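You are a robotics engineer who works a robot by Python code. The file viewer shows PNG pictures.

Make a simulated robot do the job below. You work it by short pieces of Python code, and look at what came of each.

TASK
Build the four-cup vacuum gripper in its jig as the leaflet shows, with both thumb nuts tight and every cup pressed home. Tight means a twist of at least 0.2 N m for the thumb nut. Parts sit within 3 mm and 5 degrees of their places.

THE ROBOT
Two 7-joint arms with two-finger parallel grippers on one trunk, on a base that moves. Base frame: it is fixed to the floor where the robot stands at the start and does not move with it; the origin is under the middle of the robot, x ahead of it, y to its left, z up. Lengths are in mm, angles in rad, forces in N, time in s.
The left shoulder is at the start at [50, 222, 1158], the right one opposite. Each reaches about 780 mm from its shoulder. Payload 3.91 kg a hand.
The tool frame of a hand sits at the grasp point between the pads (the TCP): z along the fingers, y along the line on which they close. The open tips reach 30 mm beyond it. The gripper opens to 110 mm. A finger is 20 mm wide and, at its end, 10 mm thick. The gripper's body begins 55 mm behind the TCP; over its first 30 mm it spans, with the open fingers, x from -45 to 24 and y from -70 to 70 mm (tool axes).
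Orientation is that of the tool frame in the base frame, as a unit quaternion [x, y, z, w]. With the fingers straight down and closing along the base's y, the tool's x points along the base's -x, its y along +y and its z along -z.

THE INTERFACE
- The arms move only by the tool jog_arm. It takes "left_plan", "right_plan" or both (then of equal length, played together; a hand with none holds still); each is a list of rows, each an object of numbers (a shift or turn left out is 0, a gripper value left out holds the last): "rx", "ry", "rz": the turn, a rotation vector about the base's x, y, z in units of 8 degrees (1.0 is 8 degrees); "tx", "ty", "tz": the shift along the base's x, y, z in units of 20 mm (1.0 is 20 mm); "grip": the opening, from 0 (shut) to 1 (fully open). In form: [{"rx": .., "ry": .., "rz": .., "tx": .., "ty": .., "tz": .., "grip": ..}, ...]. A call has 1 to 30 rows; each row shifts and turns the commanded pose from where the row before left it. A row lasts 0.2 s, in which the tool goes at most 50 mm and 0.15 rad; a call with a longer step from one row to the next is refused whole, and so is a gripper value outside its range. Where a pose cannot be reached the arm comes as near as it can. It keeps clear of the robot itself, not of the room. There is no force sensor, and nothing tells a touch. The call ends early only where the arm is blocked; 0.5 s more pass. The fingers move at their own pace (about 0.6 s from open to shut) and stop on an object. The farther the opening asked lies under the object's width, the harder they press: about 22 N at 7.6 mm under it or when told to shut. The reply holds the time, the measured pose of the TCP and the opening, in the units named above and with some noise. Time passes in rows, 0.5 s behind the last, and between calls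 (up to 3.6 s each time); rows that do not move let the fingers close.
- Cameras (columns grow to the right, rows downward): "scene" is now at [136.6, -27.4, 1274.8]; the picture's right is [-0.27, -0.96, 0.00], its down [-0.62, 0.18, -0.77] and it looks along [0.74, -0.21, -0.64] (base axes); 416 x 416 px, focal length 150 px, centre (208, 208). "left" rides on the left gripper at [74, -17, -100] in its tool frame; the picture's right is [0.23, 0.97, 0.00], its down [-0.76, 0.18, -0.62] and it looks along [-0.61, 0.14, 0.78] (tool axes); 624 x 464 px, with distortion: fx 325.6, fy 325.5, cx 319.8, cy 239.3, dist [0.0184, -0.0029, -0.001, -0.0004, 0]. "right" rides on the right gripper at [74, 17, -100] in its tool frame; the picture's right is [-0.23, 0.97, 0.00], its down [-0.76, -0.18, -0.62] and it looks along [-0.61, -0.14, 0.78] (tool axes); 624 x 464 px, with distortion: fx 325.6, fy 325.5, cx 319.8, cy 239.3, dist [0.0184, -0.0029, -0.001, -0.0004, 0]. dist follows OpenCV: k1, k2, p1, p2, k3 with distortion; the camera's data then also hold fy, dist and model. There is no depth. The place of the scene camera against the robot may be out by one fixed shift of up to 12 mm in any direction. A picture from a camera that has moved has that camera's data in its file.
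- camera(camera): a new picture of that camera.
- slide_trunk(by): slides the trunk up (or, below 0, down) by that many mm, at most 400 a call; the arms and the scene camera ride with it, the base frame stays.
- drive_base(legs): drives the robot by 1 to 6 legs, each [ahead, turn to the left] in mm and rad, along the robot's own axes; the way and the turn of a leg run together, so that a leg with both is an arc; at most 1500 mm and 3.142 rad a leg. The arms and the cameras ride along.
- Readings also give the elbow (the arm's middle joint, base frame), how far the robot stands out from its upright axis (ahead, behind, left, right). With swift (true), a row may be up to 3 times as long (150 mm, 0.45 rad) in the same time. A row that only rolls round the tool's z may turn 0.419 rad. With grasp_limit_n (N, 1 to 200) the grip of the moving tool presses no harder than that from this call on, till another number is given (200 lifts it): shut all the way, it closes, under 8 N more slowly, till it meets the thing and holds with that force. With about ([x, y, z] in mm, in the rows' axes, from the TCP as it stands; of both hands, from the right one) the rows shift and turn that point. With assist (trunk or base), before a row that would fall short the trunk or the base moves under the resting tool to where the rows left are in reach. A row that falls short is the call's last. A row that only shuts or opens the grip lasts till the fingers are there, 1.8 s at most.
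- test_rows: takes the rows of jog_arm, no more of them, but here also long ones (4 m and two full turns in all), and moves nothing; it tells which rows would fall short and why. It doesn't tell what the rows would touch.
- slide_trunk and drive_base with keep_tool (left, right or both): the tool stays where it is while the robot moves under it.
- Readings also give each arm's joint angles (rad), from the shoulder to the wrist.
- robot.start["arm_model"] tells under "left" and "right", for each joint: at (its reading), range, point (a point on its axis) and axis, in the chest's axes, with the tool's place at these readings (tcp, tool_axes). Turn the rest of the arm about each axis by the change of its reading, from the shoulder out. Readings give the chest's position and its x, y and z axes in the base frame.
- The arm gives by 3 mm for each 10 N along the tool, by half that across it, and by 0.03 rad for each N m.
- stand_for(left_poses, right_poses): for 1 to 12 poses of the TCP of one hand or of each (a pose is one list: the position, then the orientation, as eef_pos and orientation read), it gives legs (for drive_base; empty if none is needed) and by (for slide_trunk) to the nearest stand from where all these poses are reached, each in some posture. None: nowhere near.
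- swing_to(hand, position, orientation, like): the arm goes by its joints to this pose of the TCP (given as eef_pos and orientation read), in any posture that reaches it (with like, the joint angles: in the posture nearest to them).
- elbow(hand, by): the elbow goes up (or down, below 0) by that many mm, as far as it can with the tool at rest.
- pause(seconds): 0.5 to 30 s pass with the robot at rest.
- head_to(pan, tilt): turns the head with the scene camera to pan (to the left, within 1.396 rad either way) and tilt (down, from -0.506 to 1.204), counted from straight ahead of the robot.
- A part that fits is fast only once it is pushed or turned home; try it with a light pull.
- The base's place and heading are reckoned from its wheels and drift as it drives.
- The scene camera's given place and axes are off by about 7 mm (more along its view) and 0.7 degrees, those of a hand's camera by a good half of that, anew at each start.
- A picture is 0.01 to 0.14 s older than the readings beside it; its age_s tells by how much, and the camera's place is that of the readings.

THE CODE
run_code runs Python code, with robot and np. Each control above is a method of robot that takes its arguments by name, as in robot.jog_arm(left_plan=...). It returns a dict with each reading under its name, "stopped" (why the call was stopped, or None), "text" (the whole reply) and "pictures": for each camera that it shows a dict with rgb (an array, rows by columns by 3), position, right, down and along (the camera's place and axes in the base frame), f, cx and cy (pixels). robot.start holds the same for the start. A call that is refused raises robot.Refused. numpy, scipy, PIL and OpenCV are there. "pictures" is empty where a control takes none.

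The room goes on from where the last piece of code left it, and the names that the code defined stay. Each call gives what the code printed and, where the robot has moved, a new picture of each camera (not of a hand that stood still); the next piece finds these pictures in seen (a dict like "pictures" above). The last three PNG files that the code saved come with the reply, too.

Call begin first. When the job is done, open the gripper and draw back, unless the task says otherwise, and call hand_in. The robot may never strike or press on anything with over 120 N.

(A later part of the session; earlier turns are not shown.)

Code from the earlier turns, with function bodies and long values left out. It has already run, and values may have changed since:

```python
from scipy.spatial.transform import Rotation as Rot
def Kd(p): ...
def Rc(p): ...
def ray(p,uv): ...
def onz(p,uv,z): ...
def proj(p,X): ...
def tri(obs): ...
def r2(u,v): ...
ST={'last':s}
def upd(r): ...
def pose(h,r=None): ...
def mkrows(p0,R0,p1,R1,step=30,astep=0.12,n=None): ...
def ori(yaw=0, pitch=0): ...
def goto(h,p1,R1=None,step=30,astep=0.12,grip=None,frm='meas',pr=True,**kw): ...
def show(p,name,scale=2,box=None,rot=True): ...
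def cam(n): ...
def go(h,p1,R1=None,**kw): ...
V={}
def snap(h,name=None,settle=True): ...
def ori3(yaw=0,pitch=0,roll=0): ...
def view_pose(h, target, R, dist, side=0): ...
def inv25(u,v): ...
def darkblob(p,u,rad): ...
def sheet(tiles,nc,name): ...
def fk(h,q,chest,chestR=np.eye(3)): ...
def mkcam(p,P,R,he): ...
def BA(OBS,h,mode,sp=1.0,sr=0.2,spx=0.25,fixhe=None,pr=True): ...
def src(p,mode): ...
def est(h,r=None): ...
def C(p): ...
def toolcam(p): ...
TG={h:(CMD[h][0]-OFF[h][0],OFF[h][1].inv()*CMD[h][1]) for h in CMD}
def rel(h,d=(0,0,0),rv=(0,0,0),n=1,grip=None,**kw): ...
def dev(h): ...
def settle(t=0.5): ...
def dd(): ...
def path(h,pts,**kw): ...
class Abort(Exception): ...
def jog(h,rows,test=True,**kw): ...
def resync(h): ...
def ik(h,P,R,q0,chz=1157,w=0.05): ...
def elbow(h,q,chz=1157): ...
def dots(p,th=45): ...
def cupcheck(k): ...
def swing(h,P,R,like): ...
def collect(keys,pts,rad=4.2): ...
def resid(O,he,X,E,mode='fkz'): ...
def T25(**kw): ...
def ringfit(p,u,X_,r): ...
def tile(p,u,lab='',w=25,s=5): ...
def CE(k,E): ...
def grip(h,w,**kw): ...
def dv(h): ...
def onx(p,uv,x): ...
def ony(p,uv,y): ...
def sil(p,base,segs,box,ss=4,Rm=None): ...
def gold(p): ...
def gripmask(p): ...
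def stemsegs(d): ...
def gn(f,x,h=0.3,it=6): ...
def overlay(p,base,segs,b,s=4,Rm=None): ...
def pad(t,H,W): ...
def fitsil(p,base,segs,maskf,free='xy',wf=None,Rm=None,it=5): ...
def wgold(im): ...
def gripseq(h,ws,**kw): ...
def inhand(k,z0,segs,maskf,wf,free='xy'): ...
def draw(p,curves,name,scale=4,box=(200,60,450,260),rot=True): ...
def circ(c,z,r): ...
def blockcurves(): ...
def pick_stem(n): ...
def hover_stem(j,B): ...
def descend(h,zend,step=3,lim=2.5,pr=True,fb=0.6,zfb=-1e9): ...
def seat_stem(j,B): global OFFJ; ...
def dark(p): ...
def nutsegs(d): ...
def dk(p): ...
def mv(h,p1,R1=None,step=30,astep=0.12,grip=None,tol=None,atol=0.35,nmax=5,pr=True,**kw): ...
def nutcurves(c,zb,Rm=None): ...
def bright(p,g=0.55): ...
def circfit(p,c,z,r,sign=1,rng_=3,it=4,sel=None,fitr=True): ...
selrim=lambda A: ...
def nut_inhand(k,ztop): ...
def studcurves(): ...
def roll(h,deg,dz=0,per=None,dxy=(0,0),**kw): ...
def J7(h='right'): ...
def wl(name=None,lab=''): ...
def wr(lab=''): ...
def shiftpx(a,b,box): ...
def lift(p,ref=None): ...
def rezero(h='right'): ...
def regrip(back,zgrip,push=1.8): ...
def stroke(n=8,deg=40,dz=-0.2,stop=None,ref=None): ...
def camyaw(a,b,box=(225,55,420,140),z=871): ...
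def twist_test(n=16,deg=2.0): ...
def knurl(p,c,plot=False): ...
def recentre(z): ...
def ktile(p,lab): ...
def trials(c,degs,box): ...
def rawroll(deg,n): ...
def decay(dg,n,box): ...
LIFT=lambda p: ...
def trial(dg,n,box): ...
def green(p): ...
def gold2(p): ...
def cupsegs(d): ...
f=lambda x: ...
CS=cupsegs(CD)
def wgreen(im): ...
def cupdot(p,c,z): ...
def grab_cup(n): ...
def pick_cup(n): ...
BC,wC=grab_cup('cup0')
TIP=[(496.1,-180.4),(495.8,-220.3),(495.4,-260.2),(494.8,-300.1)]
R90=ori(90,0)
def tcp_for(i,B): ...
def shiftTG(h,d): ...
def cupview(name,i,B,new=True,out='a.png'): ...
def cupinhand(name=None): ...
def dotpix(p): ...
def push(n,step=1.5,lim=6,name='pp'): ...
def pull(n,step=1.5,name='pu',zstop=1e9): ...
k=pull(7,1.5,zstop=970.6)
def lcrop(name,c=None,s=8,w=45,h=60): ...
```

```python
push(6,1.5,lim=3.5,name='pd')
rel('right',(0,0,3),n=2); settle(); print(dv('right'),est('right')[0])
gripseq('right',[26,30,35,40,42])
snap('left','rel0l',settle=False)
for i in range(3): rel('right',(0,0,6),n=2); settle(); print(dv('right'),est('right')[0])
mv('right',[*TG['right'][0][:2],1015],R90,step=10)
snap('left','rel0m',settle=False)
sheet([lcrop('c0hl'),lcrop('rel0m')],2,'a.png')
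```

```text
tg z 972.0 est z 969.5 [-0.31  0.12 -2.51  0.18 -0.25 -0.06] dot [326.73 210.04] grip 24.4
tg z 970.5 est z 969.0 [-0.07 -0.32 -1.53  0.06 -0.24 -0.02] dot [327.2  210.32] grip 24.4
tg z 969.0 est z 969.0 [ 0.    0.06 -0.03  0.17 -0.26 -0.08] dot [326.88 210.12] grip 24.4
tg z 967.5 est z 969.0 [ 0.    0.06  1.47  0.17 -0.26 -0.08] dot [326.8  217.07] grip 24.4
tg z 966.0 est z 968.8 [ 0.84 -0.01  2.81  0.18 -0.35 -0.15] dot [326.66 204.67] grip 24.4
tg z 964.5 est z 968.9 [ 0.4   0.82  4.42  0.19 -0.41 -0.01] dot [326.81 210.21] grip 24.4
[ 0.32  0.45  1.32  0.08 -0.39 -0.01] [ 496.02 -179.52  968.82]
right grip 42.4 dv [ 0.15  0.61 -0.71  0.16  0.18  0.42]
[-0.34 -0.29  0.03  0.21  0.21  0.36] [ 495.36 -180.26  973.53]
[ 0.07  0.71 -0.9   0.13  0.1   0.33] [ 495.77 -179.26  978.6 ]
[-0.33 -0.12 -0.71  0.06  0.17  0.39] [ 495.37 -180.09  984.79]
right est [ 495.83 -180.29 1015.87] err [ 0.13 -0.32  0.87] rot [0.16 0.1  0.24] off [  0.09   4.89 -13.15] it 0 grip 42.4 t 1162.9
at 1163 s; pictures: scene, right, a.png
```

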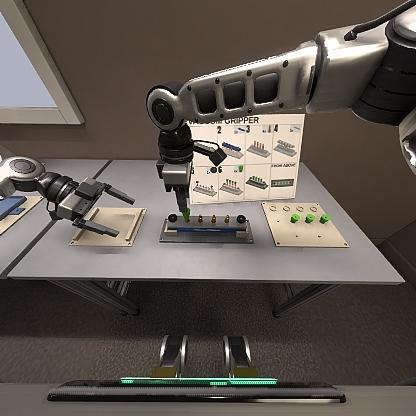

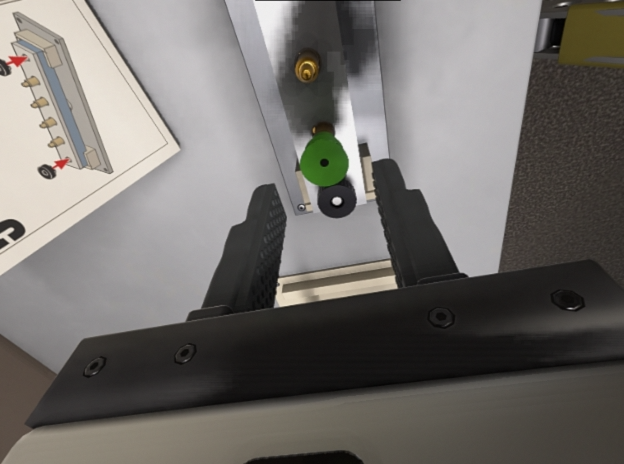

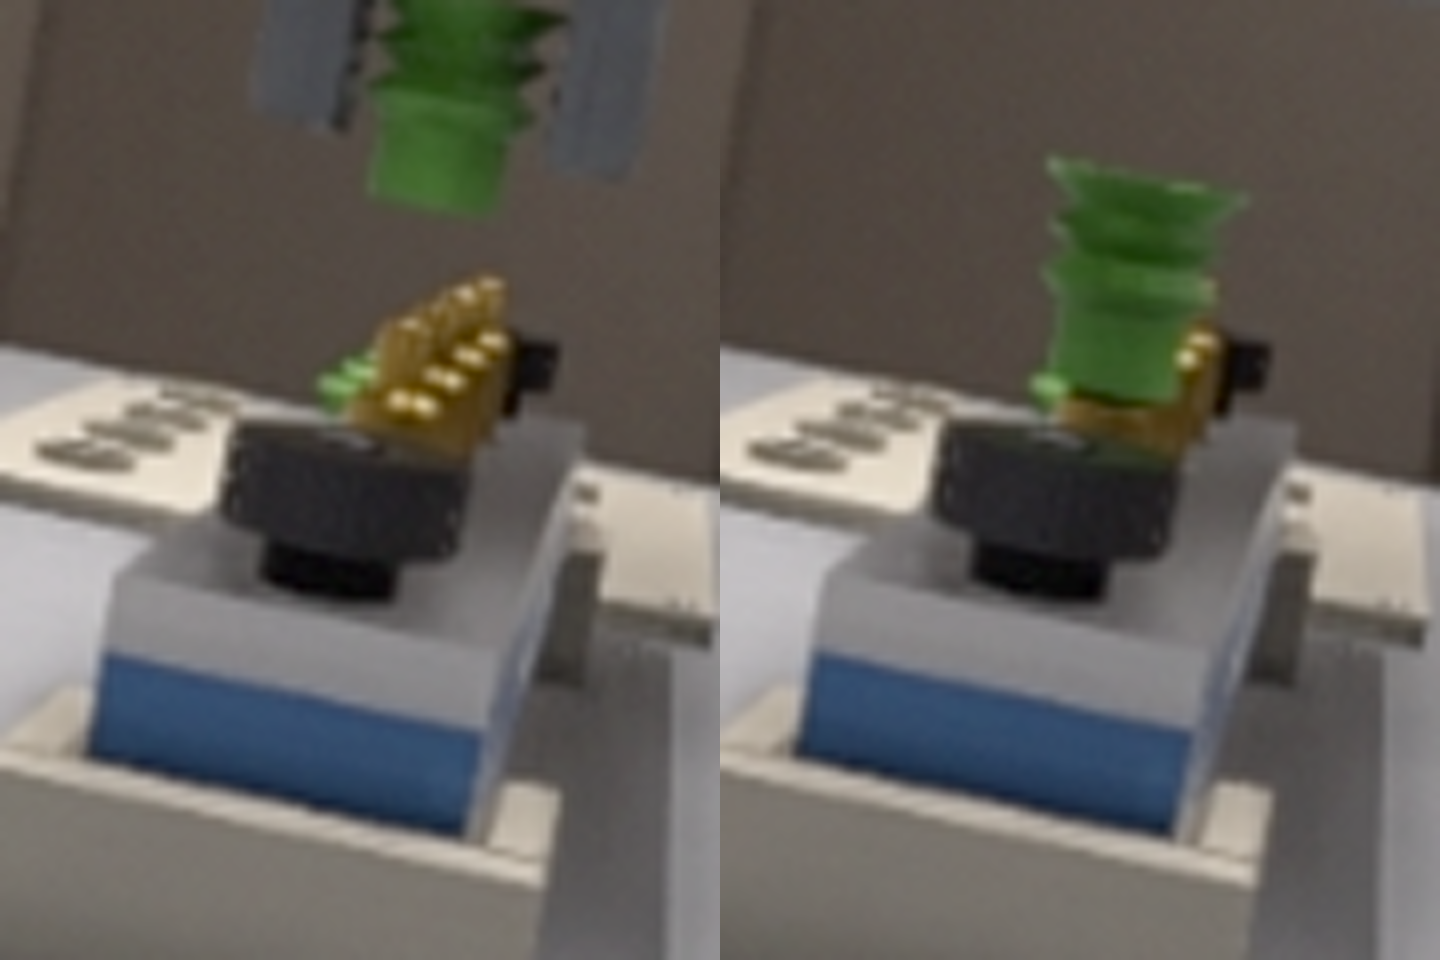

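```python
B1,w1=pick_cup('cup1')
```

```text
right est [ 533.77 -534.63  944.84] err [-0.04  0.08 -0.16] rot [ 0.03 -0.06  0.16] off [  2.23   6.29 -12.03] it 2 grip 42.4 t 1170.8
seen [ 533.96 -535.55  892.4 ]
right est [ 533.66 -535.33  906.84] err [-0.3   0.22  0.84] rot [-0.02 -0.08  0.18] off [  2.44   6.08 -14.21] it 1 grip 42.4 t 1173.6
cup-tcp [  0.75   1.15 -14.44]
right grip 24.4 dv [ 0.53  0.74  1.07  0.06 -0.11  0.17]
[ 0.36  0.03  0.18  0.1  -0.03 -0.04]
[ 0.14  0.11  0.58  0.03 -0.02  0.11]
[ 0.2   0.5   1.43  0.02 -0.01  0.11]
dot in hand [-1.15 -0.38 14.67] fit base [-1.03 -0.59 38.57] tilt 0.15344861522316933 grip 24.4
at 1181 s; pictures: scene, right, b.png
```

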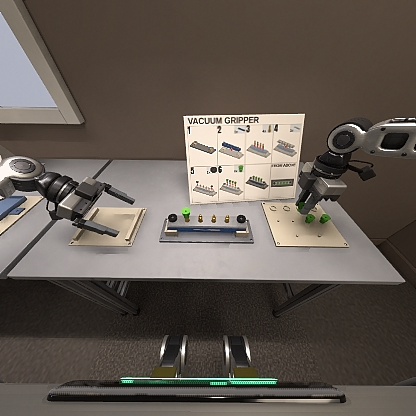

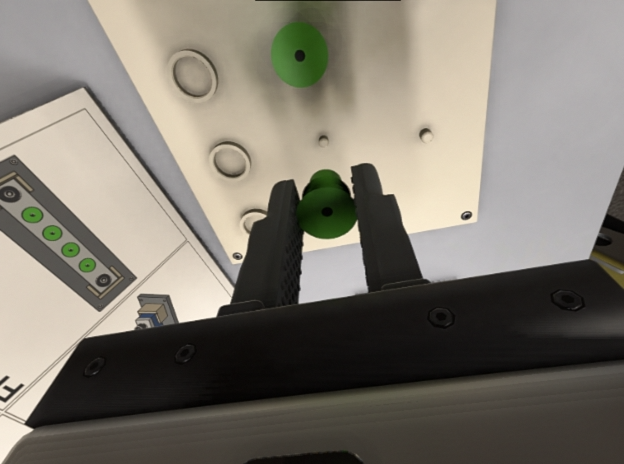

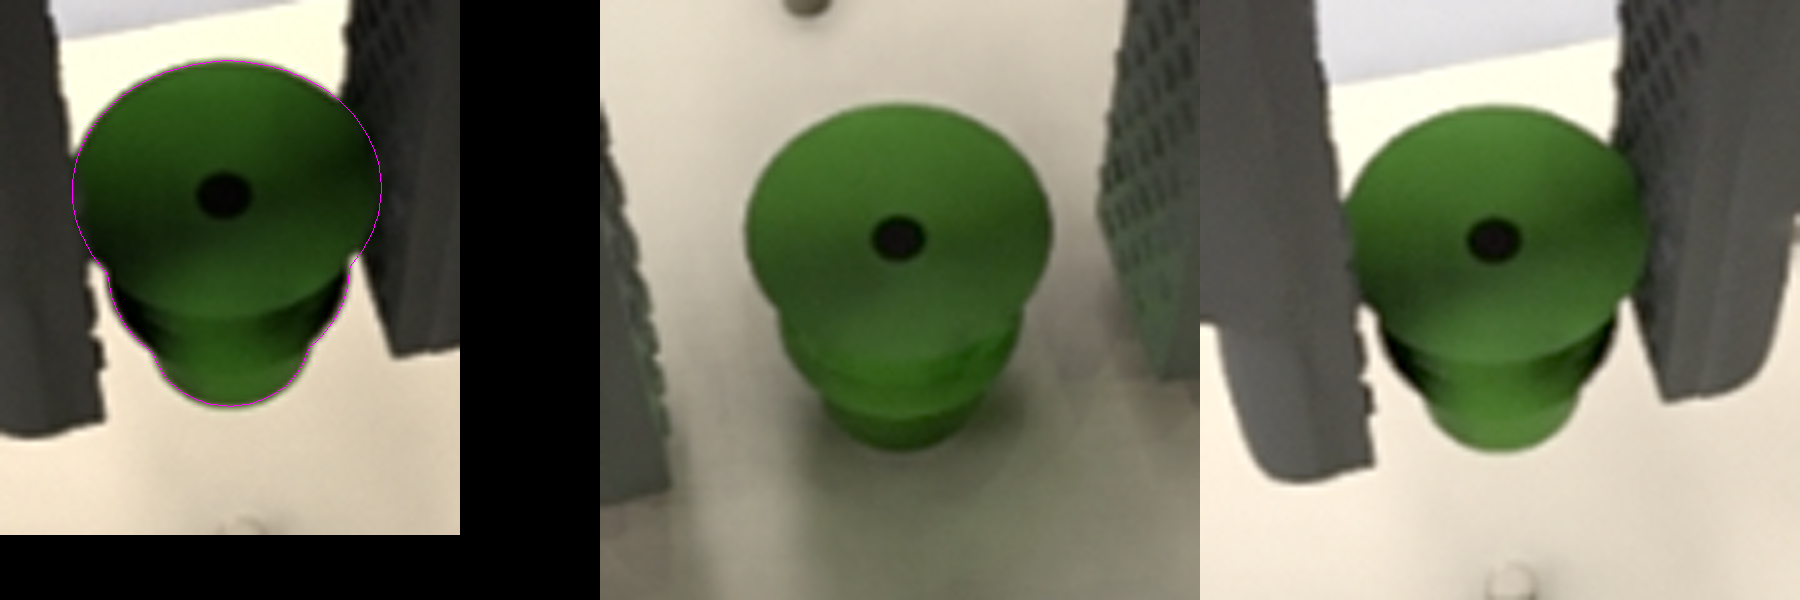

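```python
Ry=Rot.from_euler('y',180,degrees=True)
for n,B in (('cup0d',BC),('cup1d',B1)):
    if n in V:
        p=toolcam(V[n]); Bz,x,t=fitsil(p,np.array(B,float),CS,green,free='xyz',wf=wgreen,Rm=Ry); print(n,B,'->',Bz)
def hover(i,B):
    mv('right',[*TG['right'][0][:2],1015],R90,pr=False)
    xy=tcp_for(i,B); print(xy)
    mv('right',[*xy,1015],R90)
    mv('right',[*xy,992],R90,step=8,tol=0.5,atol=0.3)
hover(1,B1)
def cupview(name,i,B,new=True,out='a.png'):
    if new: snap('right',name,settle=False); snap('left',name+'l',settle=False)
    p=C(V[name]); pl=C(V[name+'l'])
    P,R=est('right'); Bw=P+R.apply(B); print('cup base world',Bw,'tip',TIP[i])
    cur=[(circ(TIP[k],932.1,5.55),(0,0,255)) for k in range(4)]+[(circ(Bw[:2],Bw[2],7.75),(255,255,0)),(circ(Bw[:2],Bw[2]+26.2,13),(255,255,0))]
    a=draw(p,cur,None,5,(270,50,380,250))
    u=proj(pl,np.array([*TIP[i],945.]))
    u=np.ravel(u).astype(int); b=draw(bright(pl,0.7),[],None,10,(u[0]-35,u[1]-45,u[0]+35,u[1]+45))
    sheet([pad(a,1000,560),pad(b,1000,700)],2,out)
cupview('c1h',1,B1)
```

```text
cup0d [ 0.43 -0.4  37.77] -> [-0.25 -0.58 39.22]
cup1d [-1.03 -0.59 38.57] -> [-1.57 -0.66 39.31]
[ 495.21 -221.33]
right est [ 495.54 -220.31 1014.  ] err [ 0.33  1.02 -1.  ] rot [ 0.11 -0.02  0.19] off [  2.44   6.08 -14.21] it 0 grip 24.4 t 1185.8
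right est [ 495.29 -220.91  991.34] err [ 0.08  0.42 -0.66] rot [0.19 0.01 0.15] off [  1.23   4.85 -12.89] it 1 grip 24.4 t 1188.3
cup base world [ 495.87 -219.75  952.77] tip (495.8, -220.3)
at 1188 s; pictures: scene, right, a.png
```

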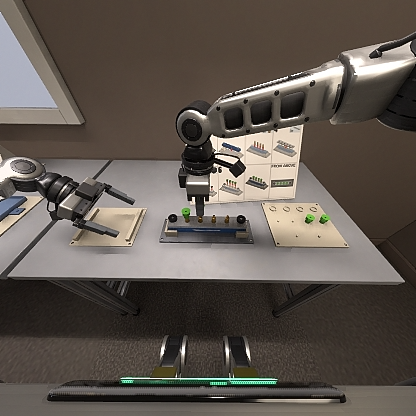

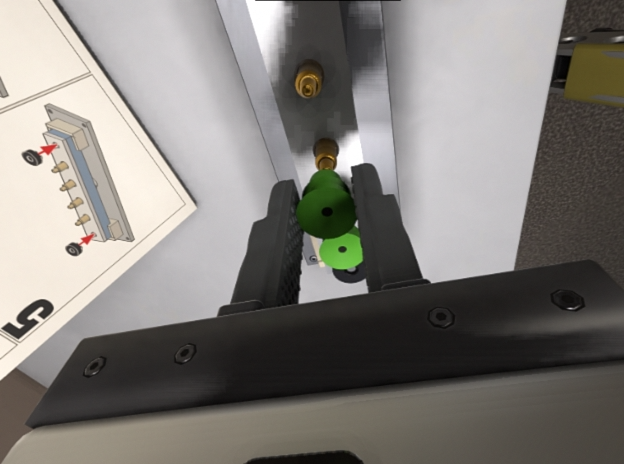

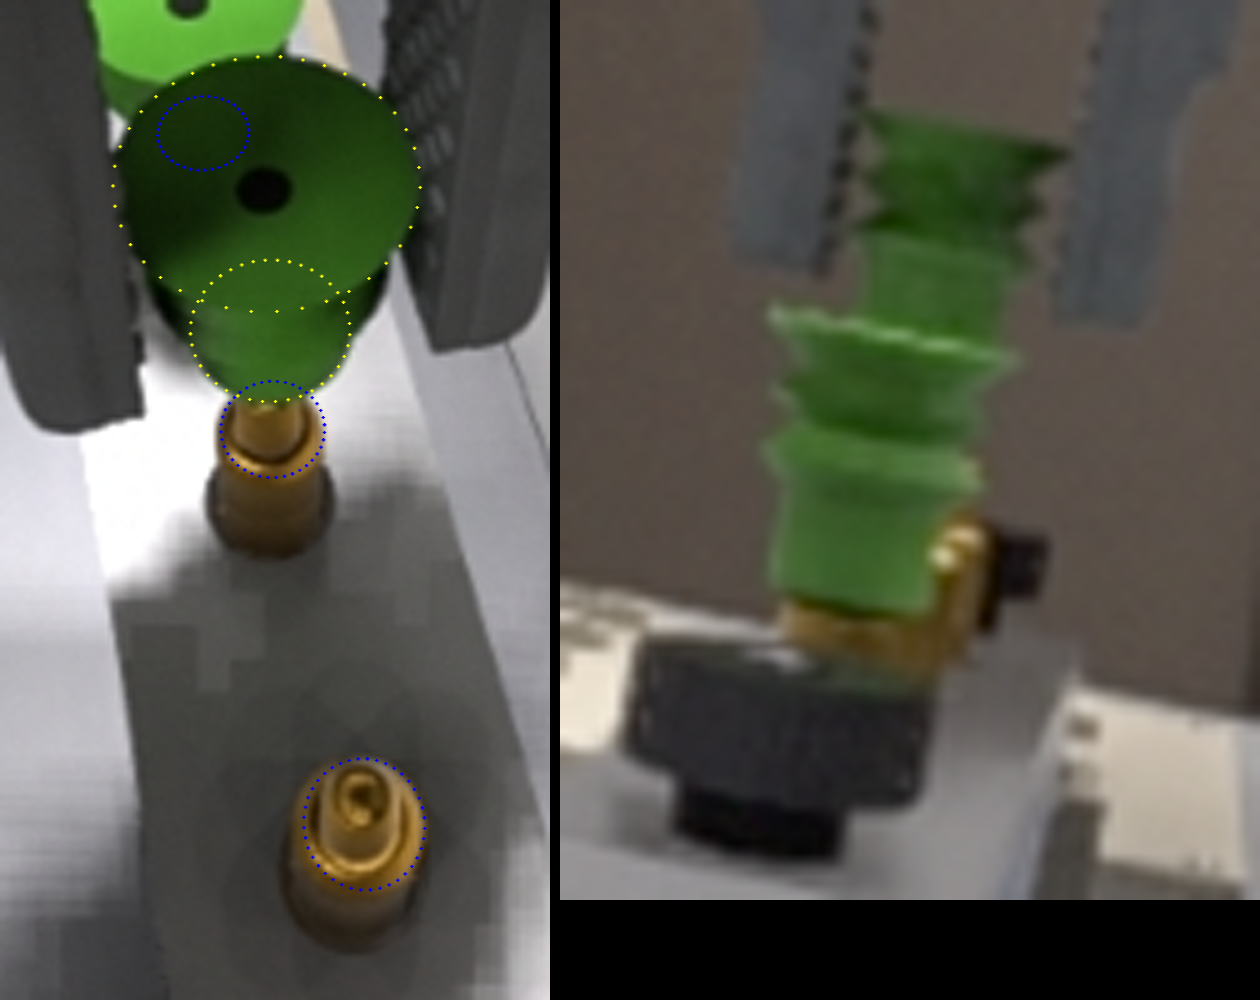

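```python
ok=descend('right',983,step=3,lim=2.0)
ok=ok and descend('right',973,step=2,lim=2.4,fb=0.4,zfb=979)
cupview('c1j',1,B1)
```

```text
z 989.0 [ 0.59 -0.13 -0.67  0.04 -0.08  0.12]
z 986.0 [ 0.6  -0.4   1.19  0.02 -0.02  0.09]
z 983.0 [ 0.44  0.14  1.54  0.11 -0.12  0.21]
contact at [ 495.65 -221.19  984.54]
cup base world [ 496.32 -220.08  945.97] tip (495.8, -220.3)
at 1191 s; pictures: scene, right, a.png
```

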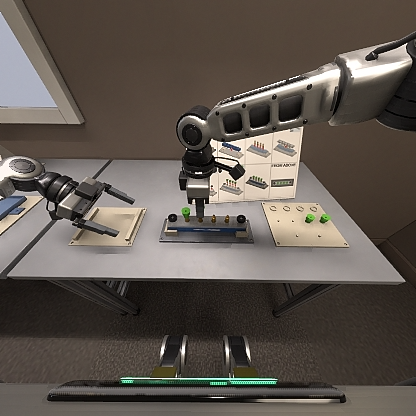

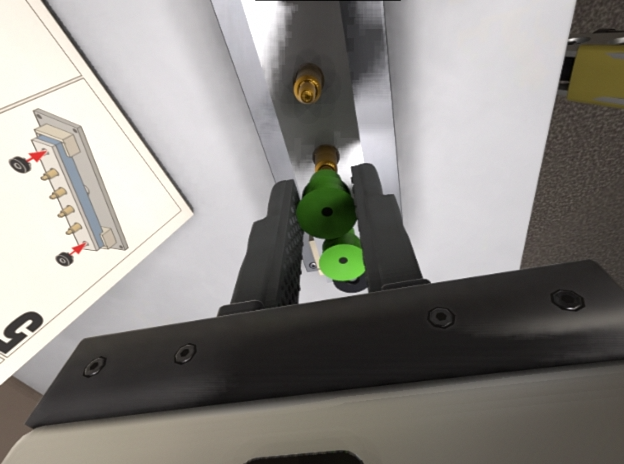

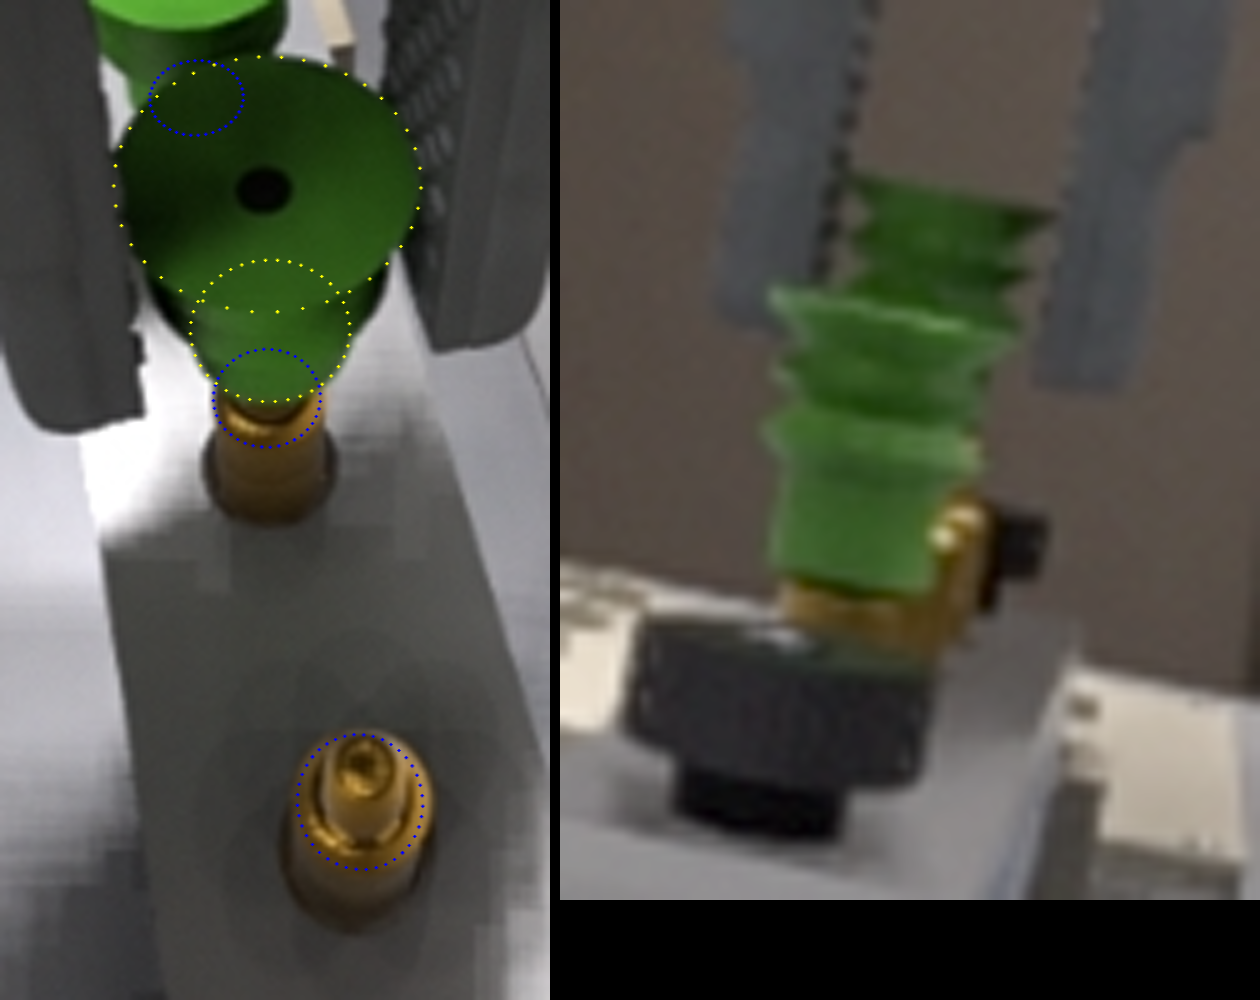

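```python
ok=descend('right',972,step=2,lim=2.6,fb=0.4,zfb=979)
cupview('c1j',1,B1)
```

```text
z 981.0 [ 0.61 -0.56  0.99  0.03 -0.06  0.07]
z 979.0 [-0.04  1.42  0.62  0.07 -0.07  0.23]
z 977.0 [-0.24  0.36  2.45  0.09 -0.14  0.15]
z 975.0 [-0.11  0.73  1.48  0.14 -0.12  0.09]
z 973.0 [-0.46  0.71  0.97 -0.   -0.1   0.14]
z 972.0 [-0.35  0.71  0.97  0.03 -0.1   0.16]
cup base world [ 495.52 -219.56  934.4 ] tip (495.8, -220.3)
at 1198 s; pictures: scene, right, a.png
```

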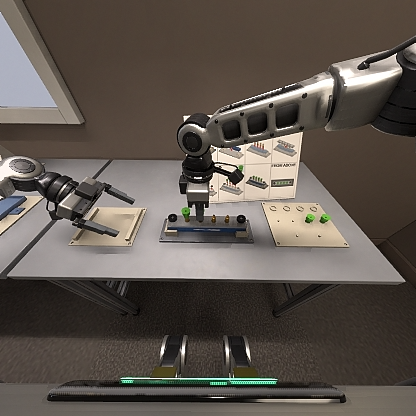

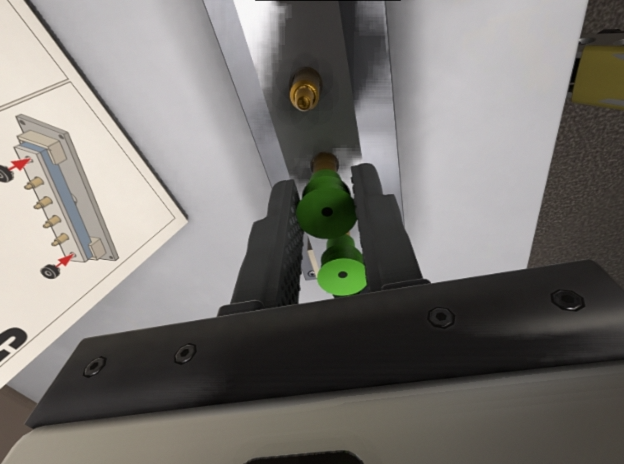

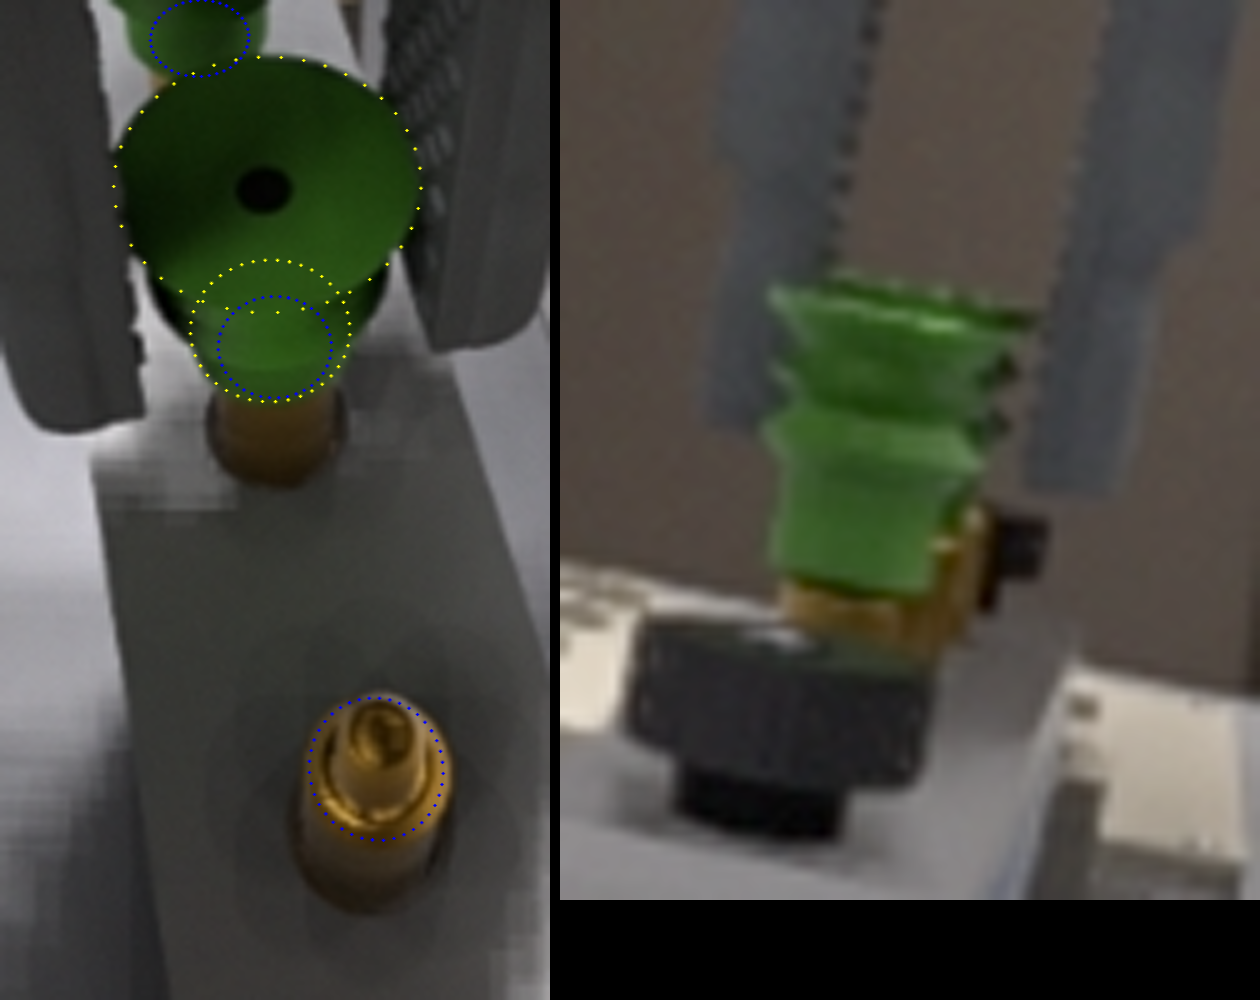

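```python
def dotpix(p):
    out=[]
    g=p['rgb'][195:228,314:341].astype(float)[...,1]
    m=g<(g.min()+0.45*(np.median(g)-g.min()))
    from scipy import ndimage as ndi
    lab,n=ndi.label(m); best=None
    for k in range(1,n+1):
        yy,xx=np.nonzero(lab==k)
        if 30<len(yy)<160 and xx.min()>0 and xx.max()<26: best=np.array([xx.mean()+314,yy.mean()+195])
    return best
rezero()
push(12,lim=7.5,name='p1')
cupview('c1k',1,B1)
```

```text
tg z 971.5 est z 971.7 [-0.37  0.47  0.22  0.03 -0.05  0.14] dot [326.93 211.48] grip 24.4
tg z 970.0 est z 971.0 [ 0.63  0.19  1.08  0.18 -0.05  0.08] dot [326.87 211.56] grip 24.4
tg z 968.5 est z 970.9 [ 0.18  0.76  2.43  0.14 -0.05  0.19] dot [326.87 211.56] grip 24.4
tg z 967.0 est z 970.2 [ 0.15  0.68  3.2   0.12 -0.04  0.11] dot [326.87 211.56] grip 24.4
tg z 965.5 est z 967.3 [ 0.32  0.23  1.87  0.16 -0.12  0.14] dot [326.92 211.6 ] grip 24.4
tg z 964.0 est z 967.9 [ 0.41  1.19  3.96  0.2  -0.17  0.18] dot [326.87 211.56] grip 24.4
tg z 962.5 est z 967.4 [ 0.78  1.14  4.89  0.4  -0.14  0.09] dot [326.87 211.68] grip 24.4
tg z 961.0 est z 967.7 [ 0.85  1.77  6.71  0.25 -0.53  0.18] dot [327.   211.77] grip 24.4
tg z 959.5 est z 967.0 [ 0.96  1.82  7.57  0.37 -0.49  0.14] dot [327.04 211.84] grip 24.4
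cup base world [ 497.09 -218.23  928.48] tip (495.8, -220.3)
at 1206 s; pictures: scene, a.png
```

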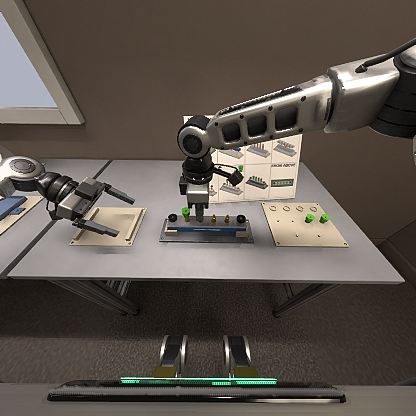

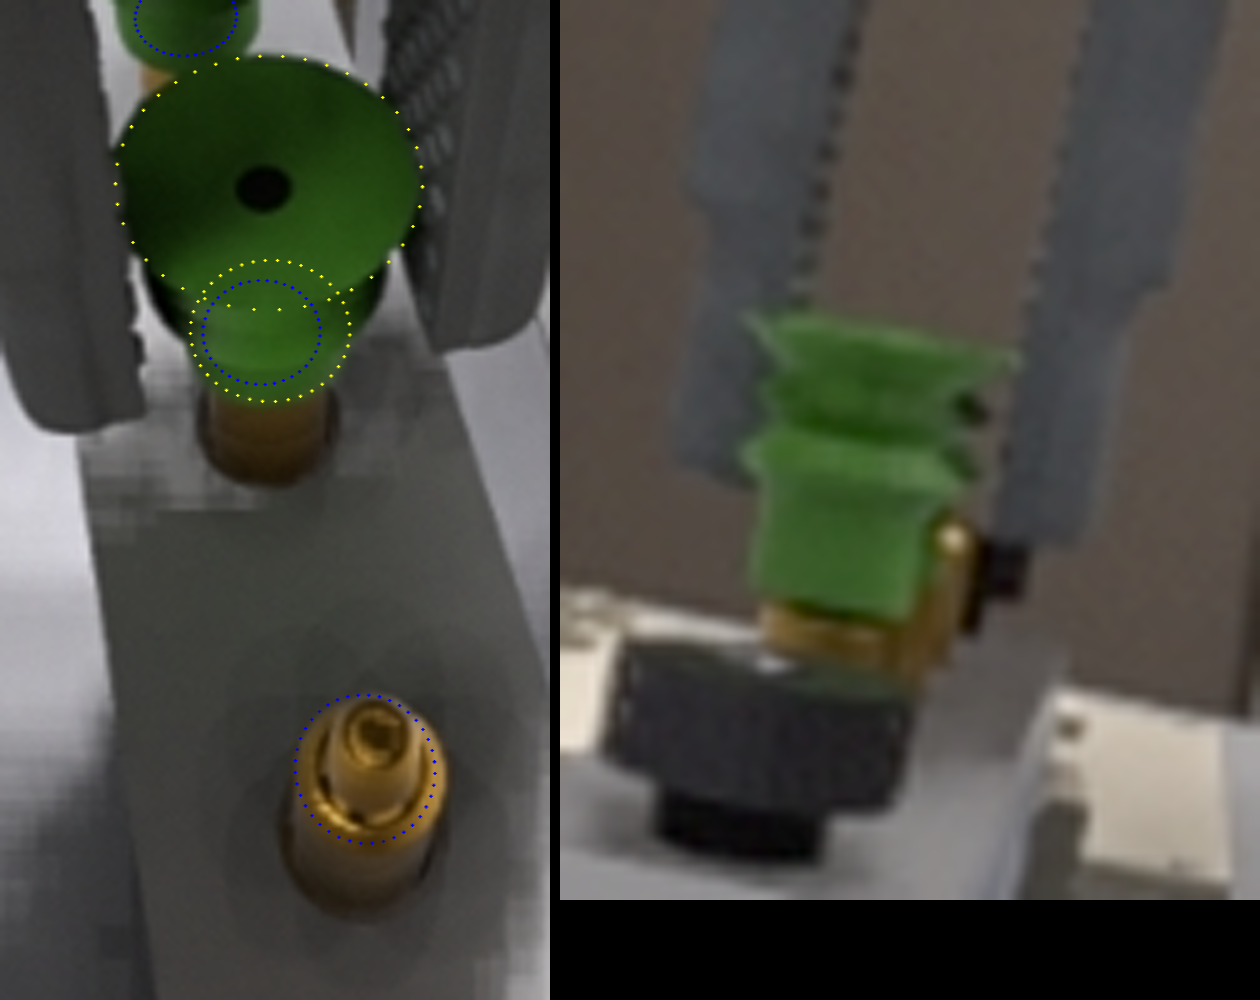

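```python
def letgo():
    d=dv('right'); rel('right',(0,0,d[2]-1.0),n=3); settle(); print(dv('right'),est('right')[0])
    gripseq('right',[26,30,35,40,42])
    for i in range(3): rel('right',(0,0,6),n=2); settle(); print(dv('right'),est('right')[0])
    mv('right',[*TG['right'][0][:2],1020],R90,step=10)
letgo()
p=snap('right','top1',settle=False); pl=snap('left','top1l',settle=False)
for i in (0,1):
    pc=C(p)
    for fr in ('xy','xyz'):
        B,x,t=fitsil(pc,np.array([*TIP[i],931.]),CS,green,free=fr,wf=wgreen); print(i,fr,B)
sheet([lcrop('rel0m'),lcrop('top1l')],2,'a.png')
```

```text
[ 0.75 -0.2   1.61  0.3  -0.43  0.06] [ 495.96 -221.53  967.65]
right grip 41.2 dv [-0.34  0.05 -1.52  0.24 -0.19  0.07]
[-0.13  0.74 -2.13  0.21 -0.13 -0.03] [ 495.08 -220.59  969.9 ]
[ 0.21  0.92 -2.38  0.19 -0.1   0.04] [ 495.42 -220.41  975.65]
[ 0.39  1.03 -2.39  0.25 -0.2   0.15] [ 495.6  -220.3   981.65]
right est [ 495.16 -222.09 1019.57] err [-0.05 -0.75 -0.43] rot [ 0.17 -0.19  0.11] off [  0.05   5.08 -13.86] it 0 grip 41.8 t 1214.9
0 xy [ 496.61 -178.56  931.  ]
0 xyz [ 496.47 -179.36  932.11]
1 xy [ 496.5  -219.38  931.  ]
1 xyz [ 496.55 -219.14  930.44]
at 1215 s; pictures: scene, right, a.png
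```

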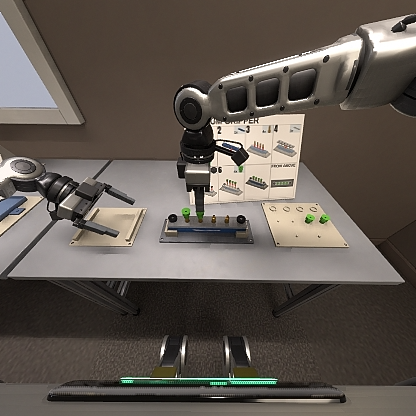

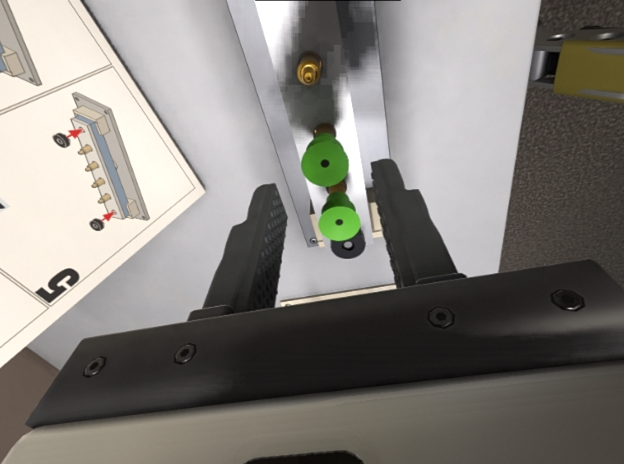

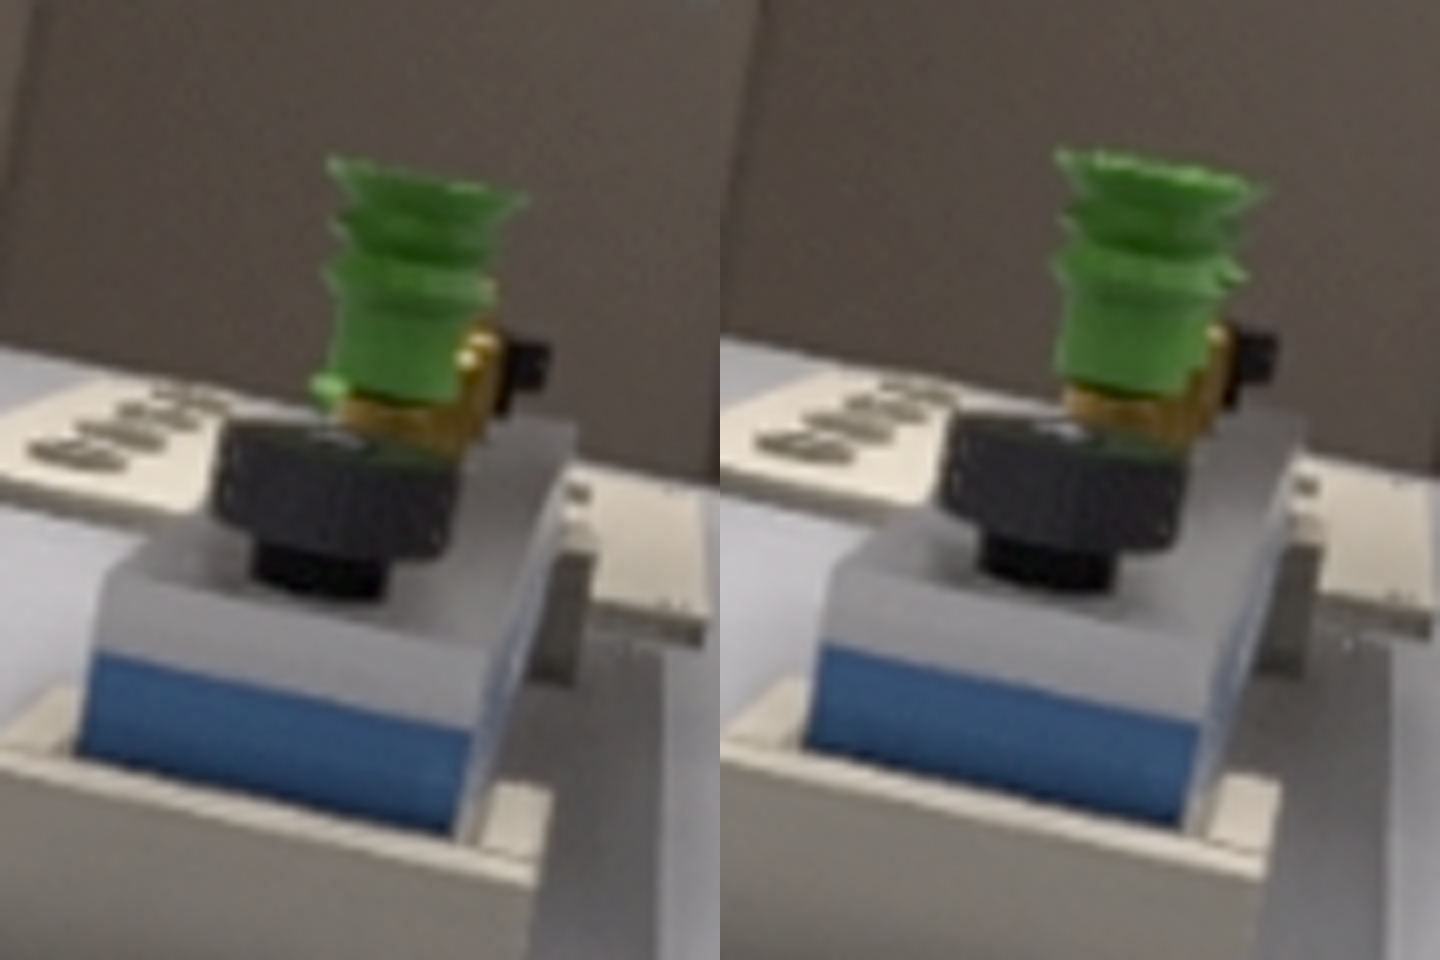

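```python
B2,w2=pick_cup('cup2')
p=toolcam(V['cup2d']); Bz,x,t=fitsil(p,np.array(B2,float),CS,green,free='xyz',wf=wgreen,Rm=Ry); print(B2,'->',Bz)
```

```text
right est [ 533.3  -584.71  944.69] err [-0.27 -0.02 -0.31] rot [-0.1   0.04 -0.14] off [  1.23   5.72 -12.92] it 1 grip 41.8 t 1221.5
seen [ 533.96 -585.36  892.4 ]
right est [ 534.48 -585.36  905.32] err [ 0.52 -0.01 -0.68] rot [-0.16  0.07 -0.09] off [  1.94   5.73 -12.34] it 1 grip 41.8 t 1224.4
cup-tcp [ -0.65  -0.74 -12.92]
right grip 24.7 dv [ 0.52 -0.01 -0.68 -0.16  0.07 -0.03]
[ 0.06  1.21 -0.75 -0.15  0.11  0.01]
[ 0.55  0.86  0.15 -0.13  0.06 -0.02]
[-0.04  1.29 -0.29 -0.1   0.02 -0.01]
dot in hand [ 0.27 -0.02 12.92] fit base [-0.41  0.06 36.82] tilt -3.28748632222414 grip 24.7
[-0.41  0.06 36.82] -> [-1.91 -0.34 40.2 ]
at 1232 s; pictures: scene, right, b.png
```

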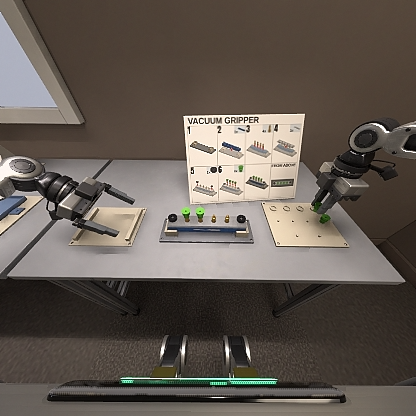

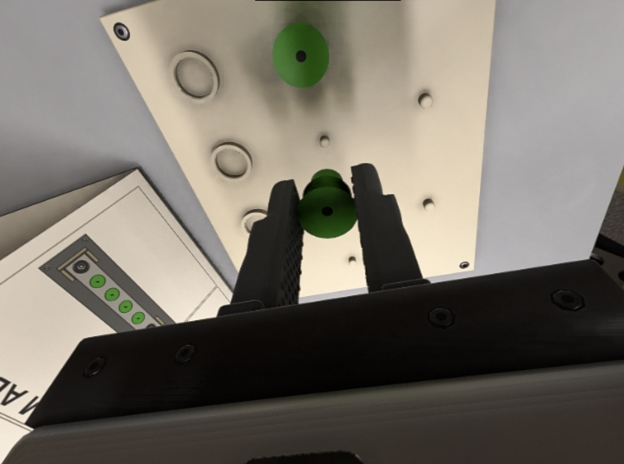

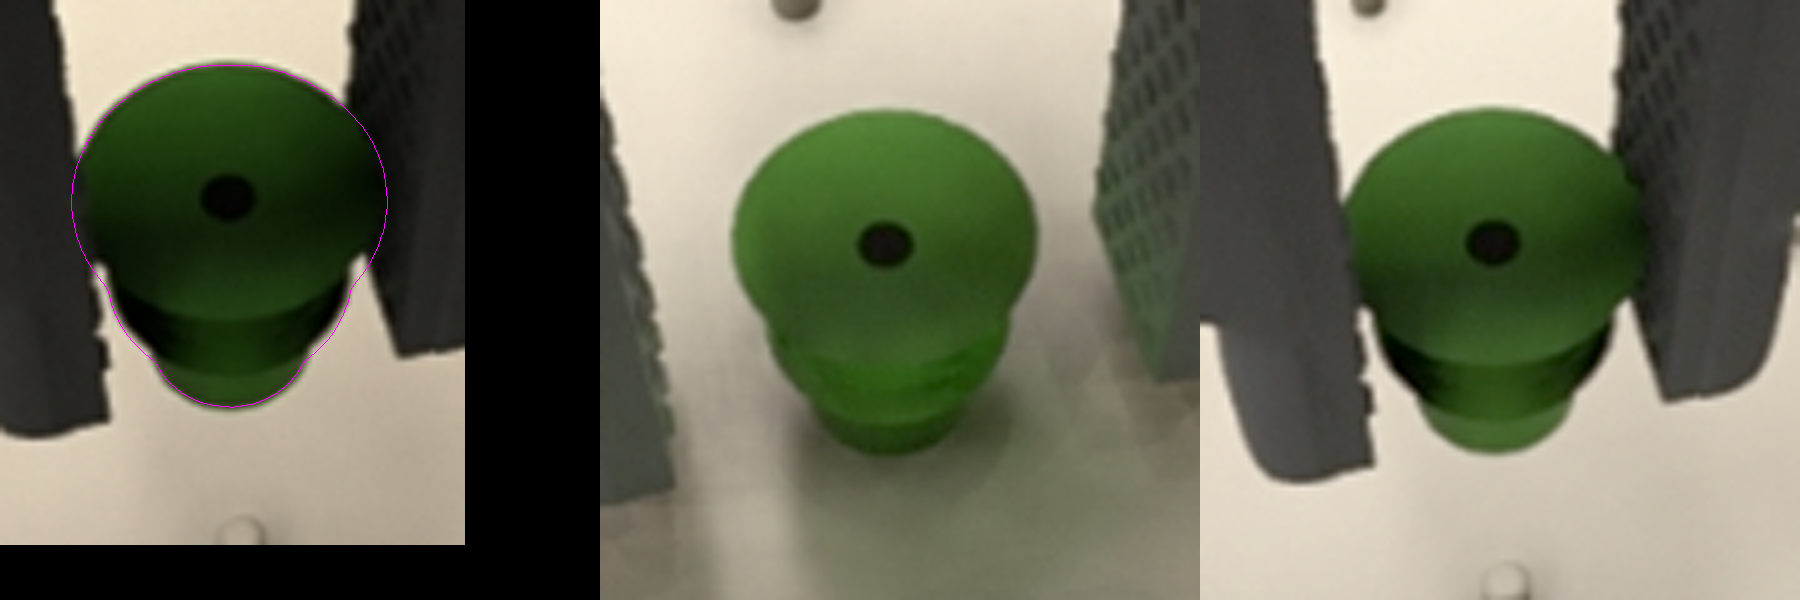

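```python
print([dotpix(V[k]) for k in ('cup0d','cup1d','cup2d') if k in V])
p=toolcam(V['cup2d']); B2,x,t=fitsil(p,np.array([-1,-0.5,38.5]),CS,green,free='xy',wf=wgreen,Rm=Ry); print(B2)
hover(2,B2)
cupview('c2h',2,B2)
```

```text
[array([326.21, 209.11]), array([326.6 , 211.06]), array([326.8 , 210.81])]
[-0.8  -0.18 38.5 ]
[ 495.22 -261.  ]
right est [ 497.62 -260.84 1015.07] err [2.4  0.17 0.07] rot [ 0.13  0.11 -0.09] off [  1.94   5.73 -12.34] it 0 grip 24.7 t 1236.6
right est [ 494.51 -260.91  991.95] err [-0.71  0.09 -0.05] rot [ 0.14  0.1  -0.09] off [  0.39   4.31 -12.92] it 4 grip 24.7 t 1242.4
cup base world [ 494.63 -260.01  953.45] tip (495.4, -260.2)
at 1242 s; pictures: scene, right, a.png
```

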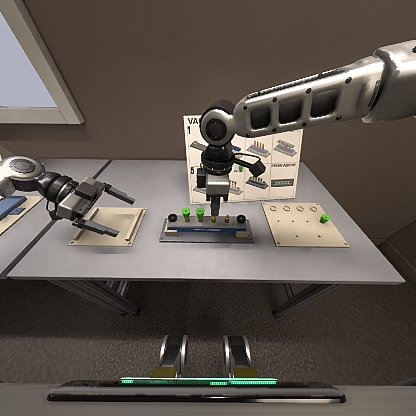

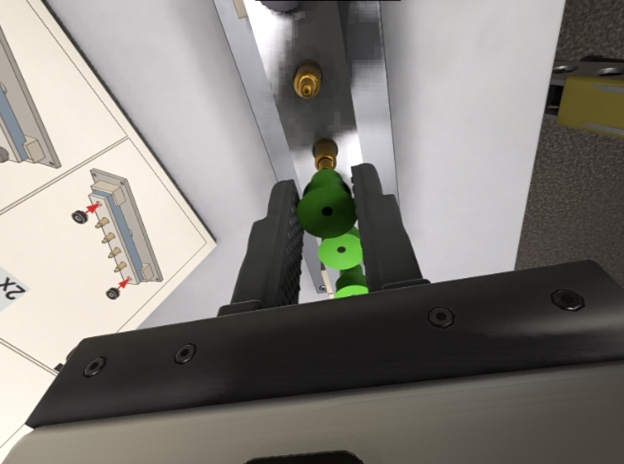

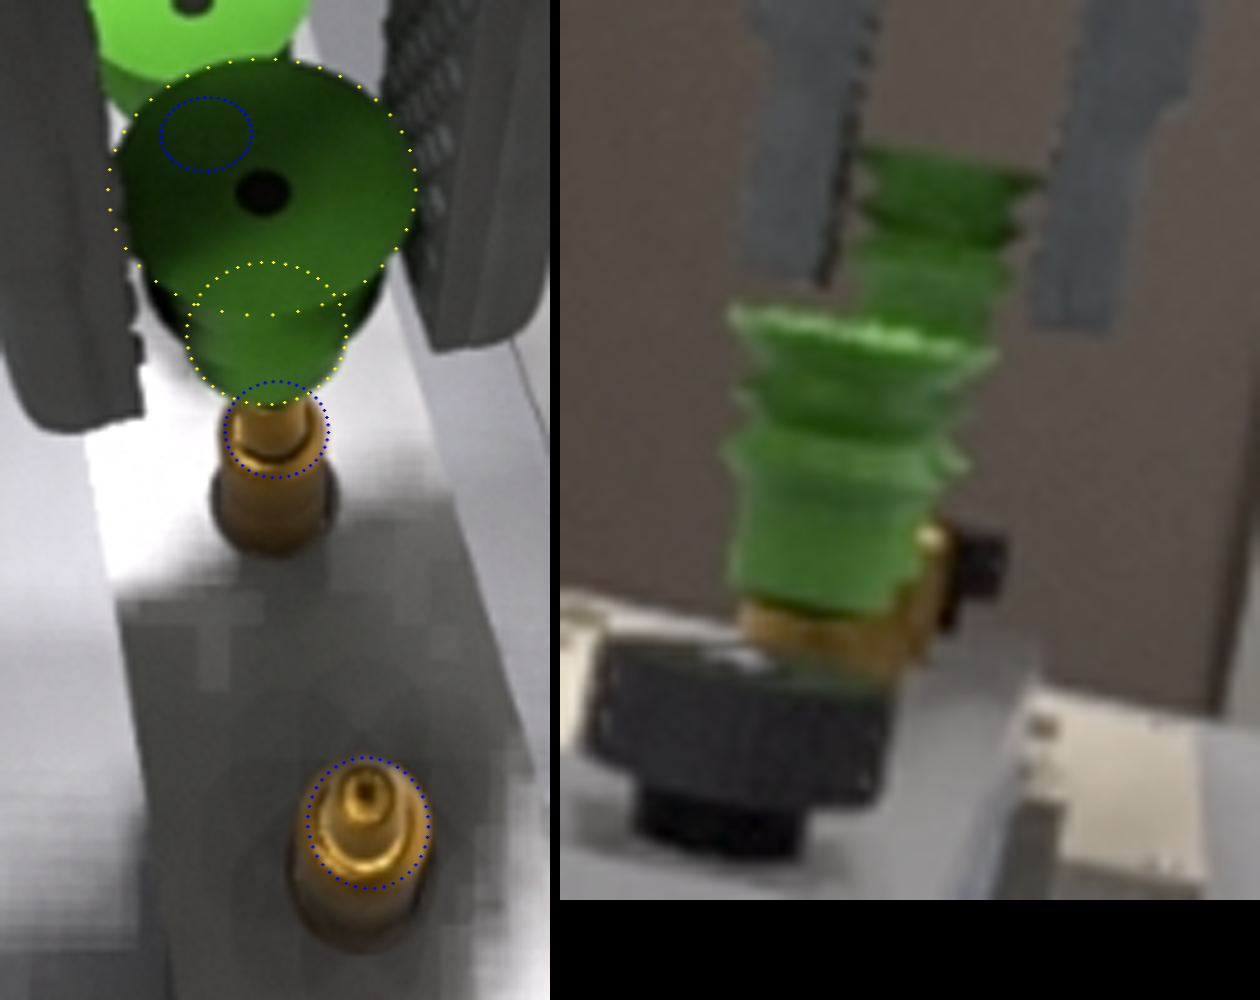

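```python
shiftTG('right',[-0.2,0,0])
ok=descend('right',983,step=3,lim=3.0)
ok=ok and descend('right',973,step=2,lim=2.8,fb=0.4,zfb=979)
cupview('c2j',2,B2)
```

```text
z 989.0 [ 1.34 -1.36 -0.2   0.14 -0.02 -0.19]
z 986.0 [ 0.8  -0.44  0.5   0.14  0.03 -0.16]
z 983.0 [-0.08 -0.24  1.12  0.19  0.04 -0.13]
z 981.0 [-0.2  -0.29  0.06  0.1   0.07 -0.13]
z 979.0 [ 0.04  0.88  0.59  0.18  0.   -0.06]
z 977.0 [ 0.17  0.28  0.67  0.1   0.03 -0.18]
z 975.0 [-0.02  0.79  0.17  0.11  0.03 -0.13]
z 973.0 [ 0.11  0.6   0.17  0.12  0.04 -0.21]
cup base world [ 495.28 -259.52  934.67] tip (495.4, -260.2)
at 1251 s; pictures: scene, right, a.png
```

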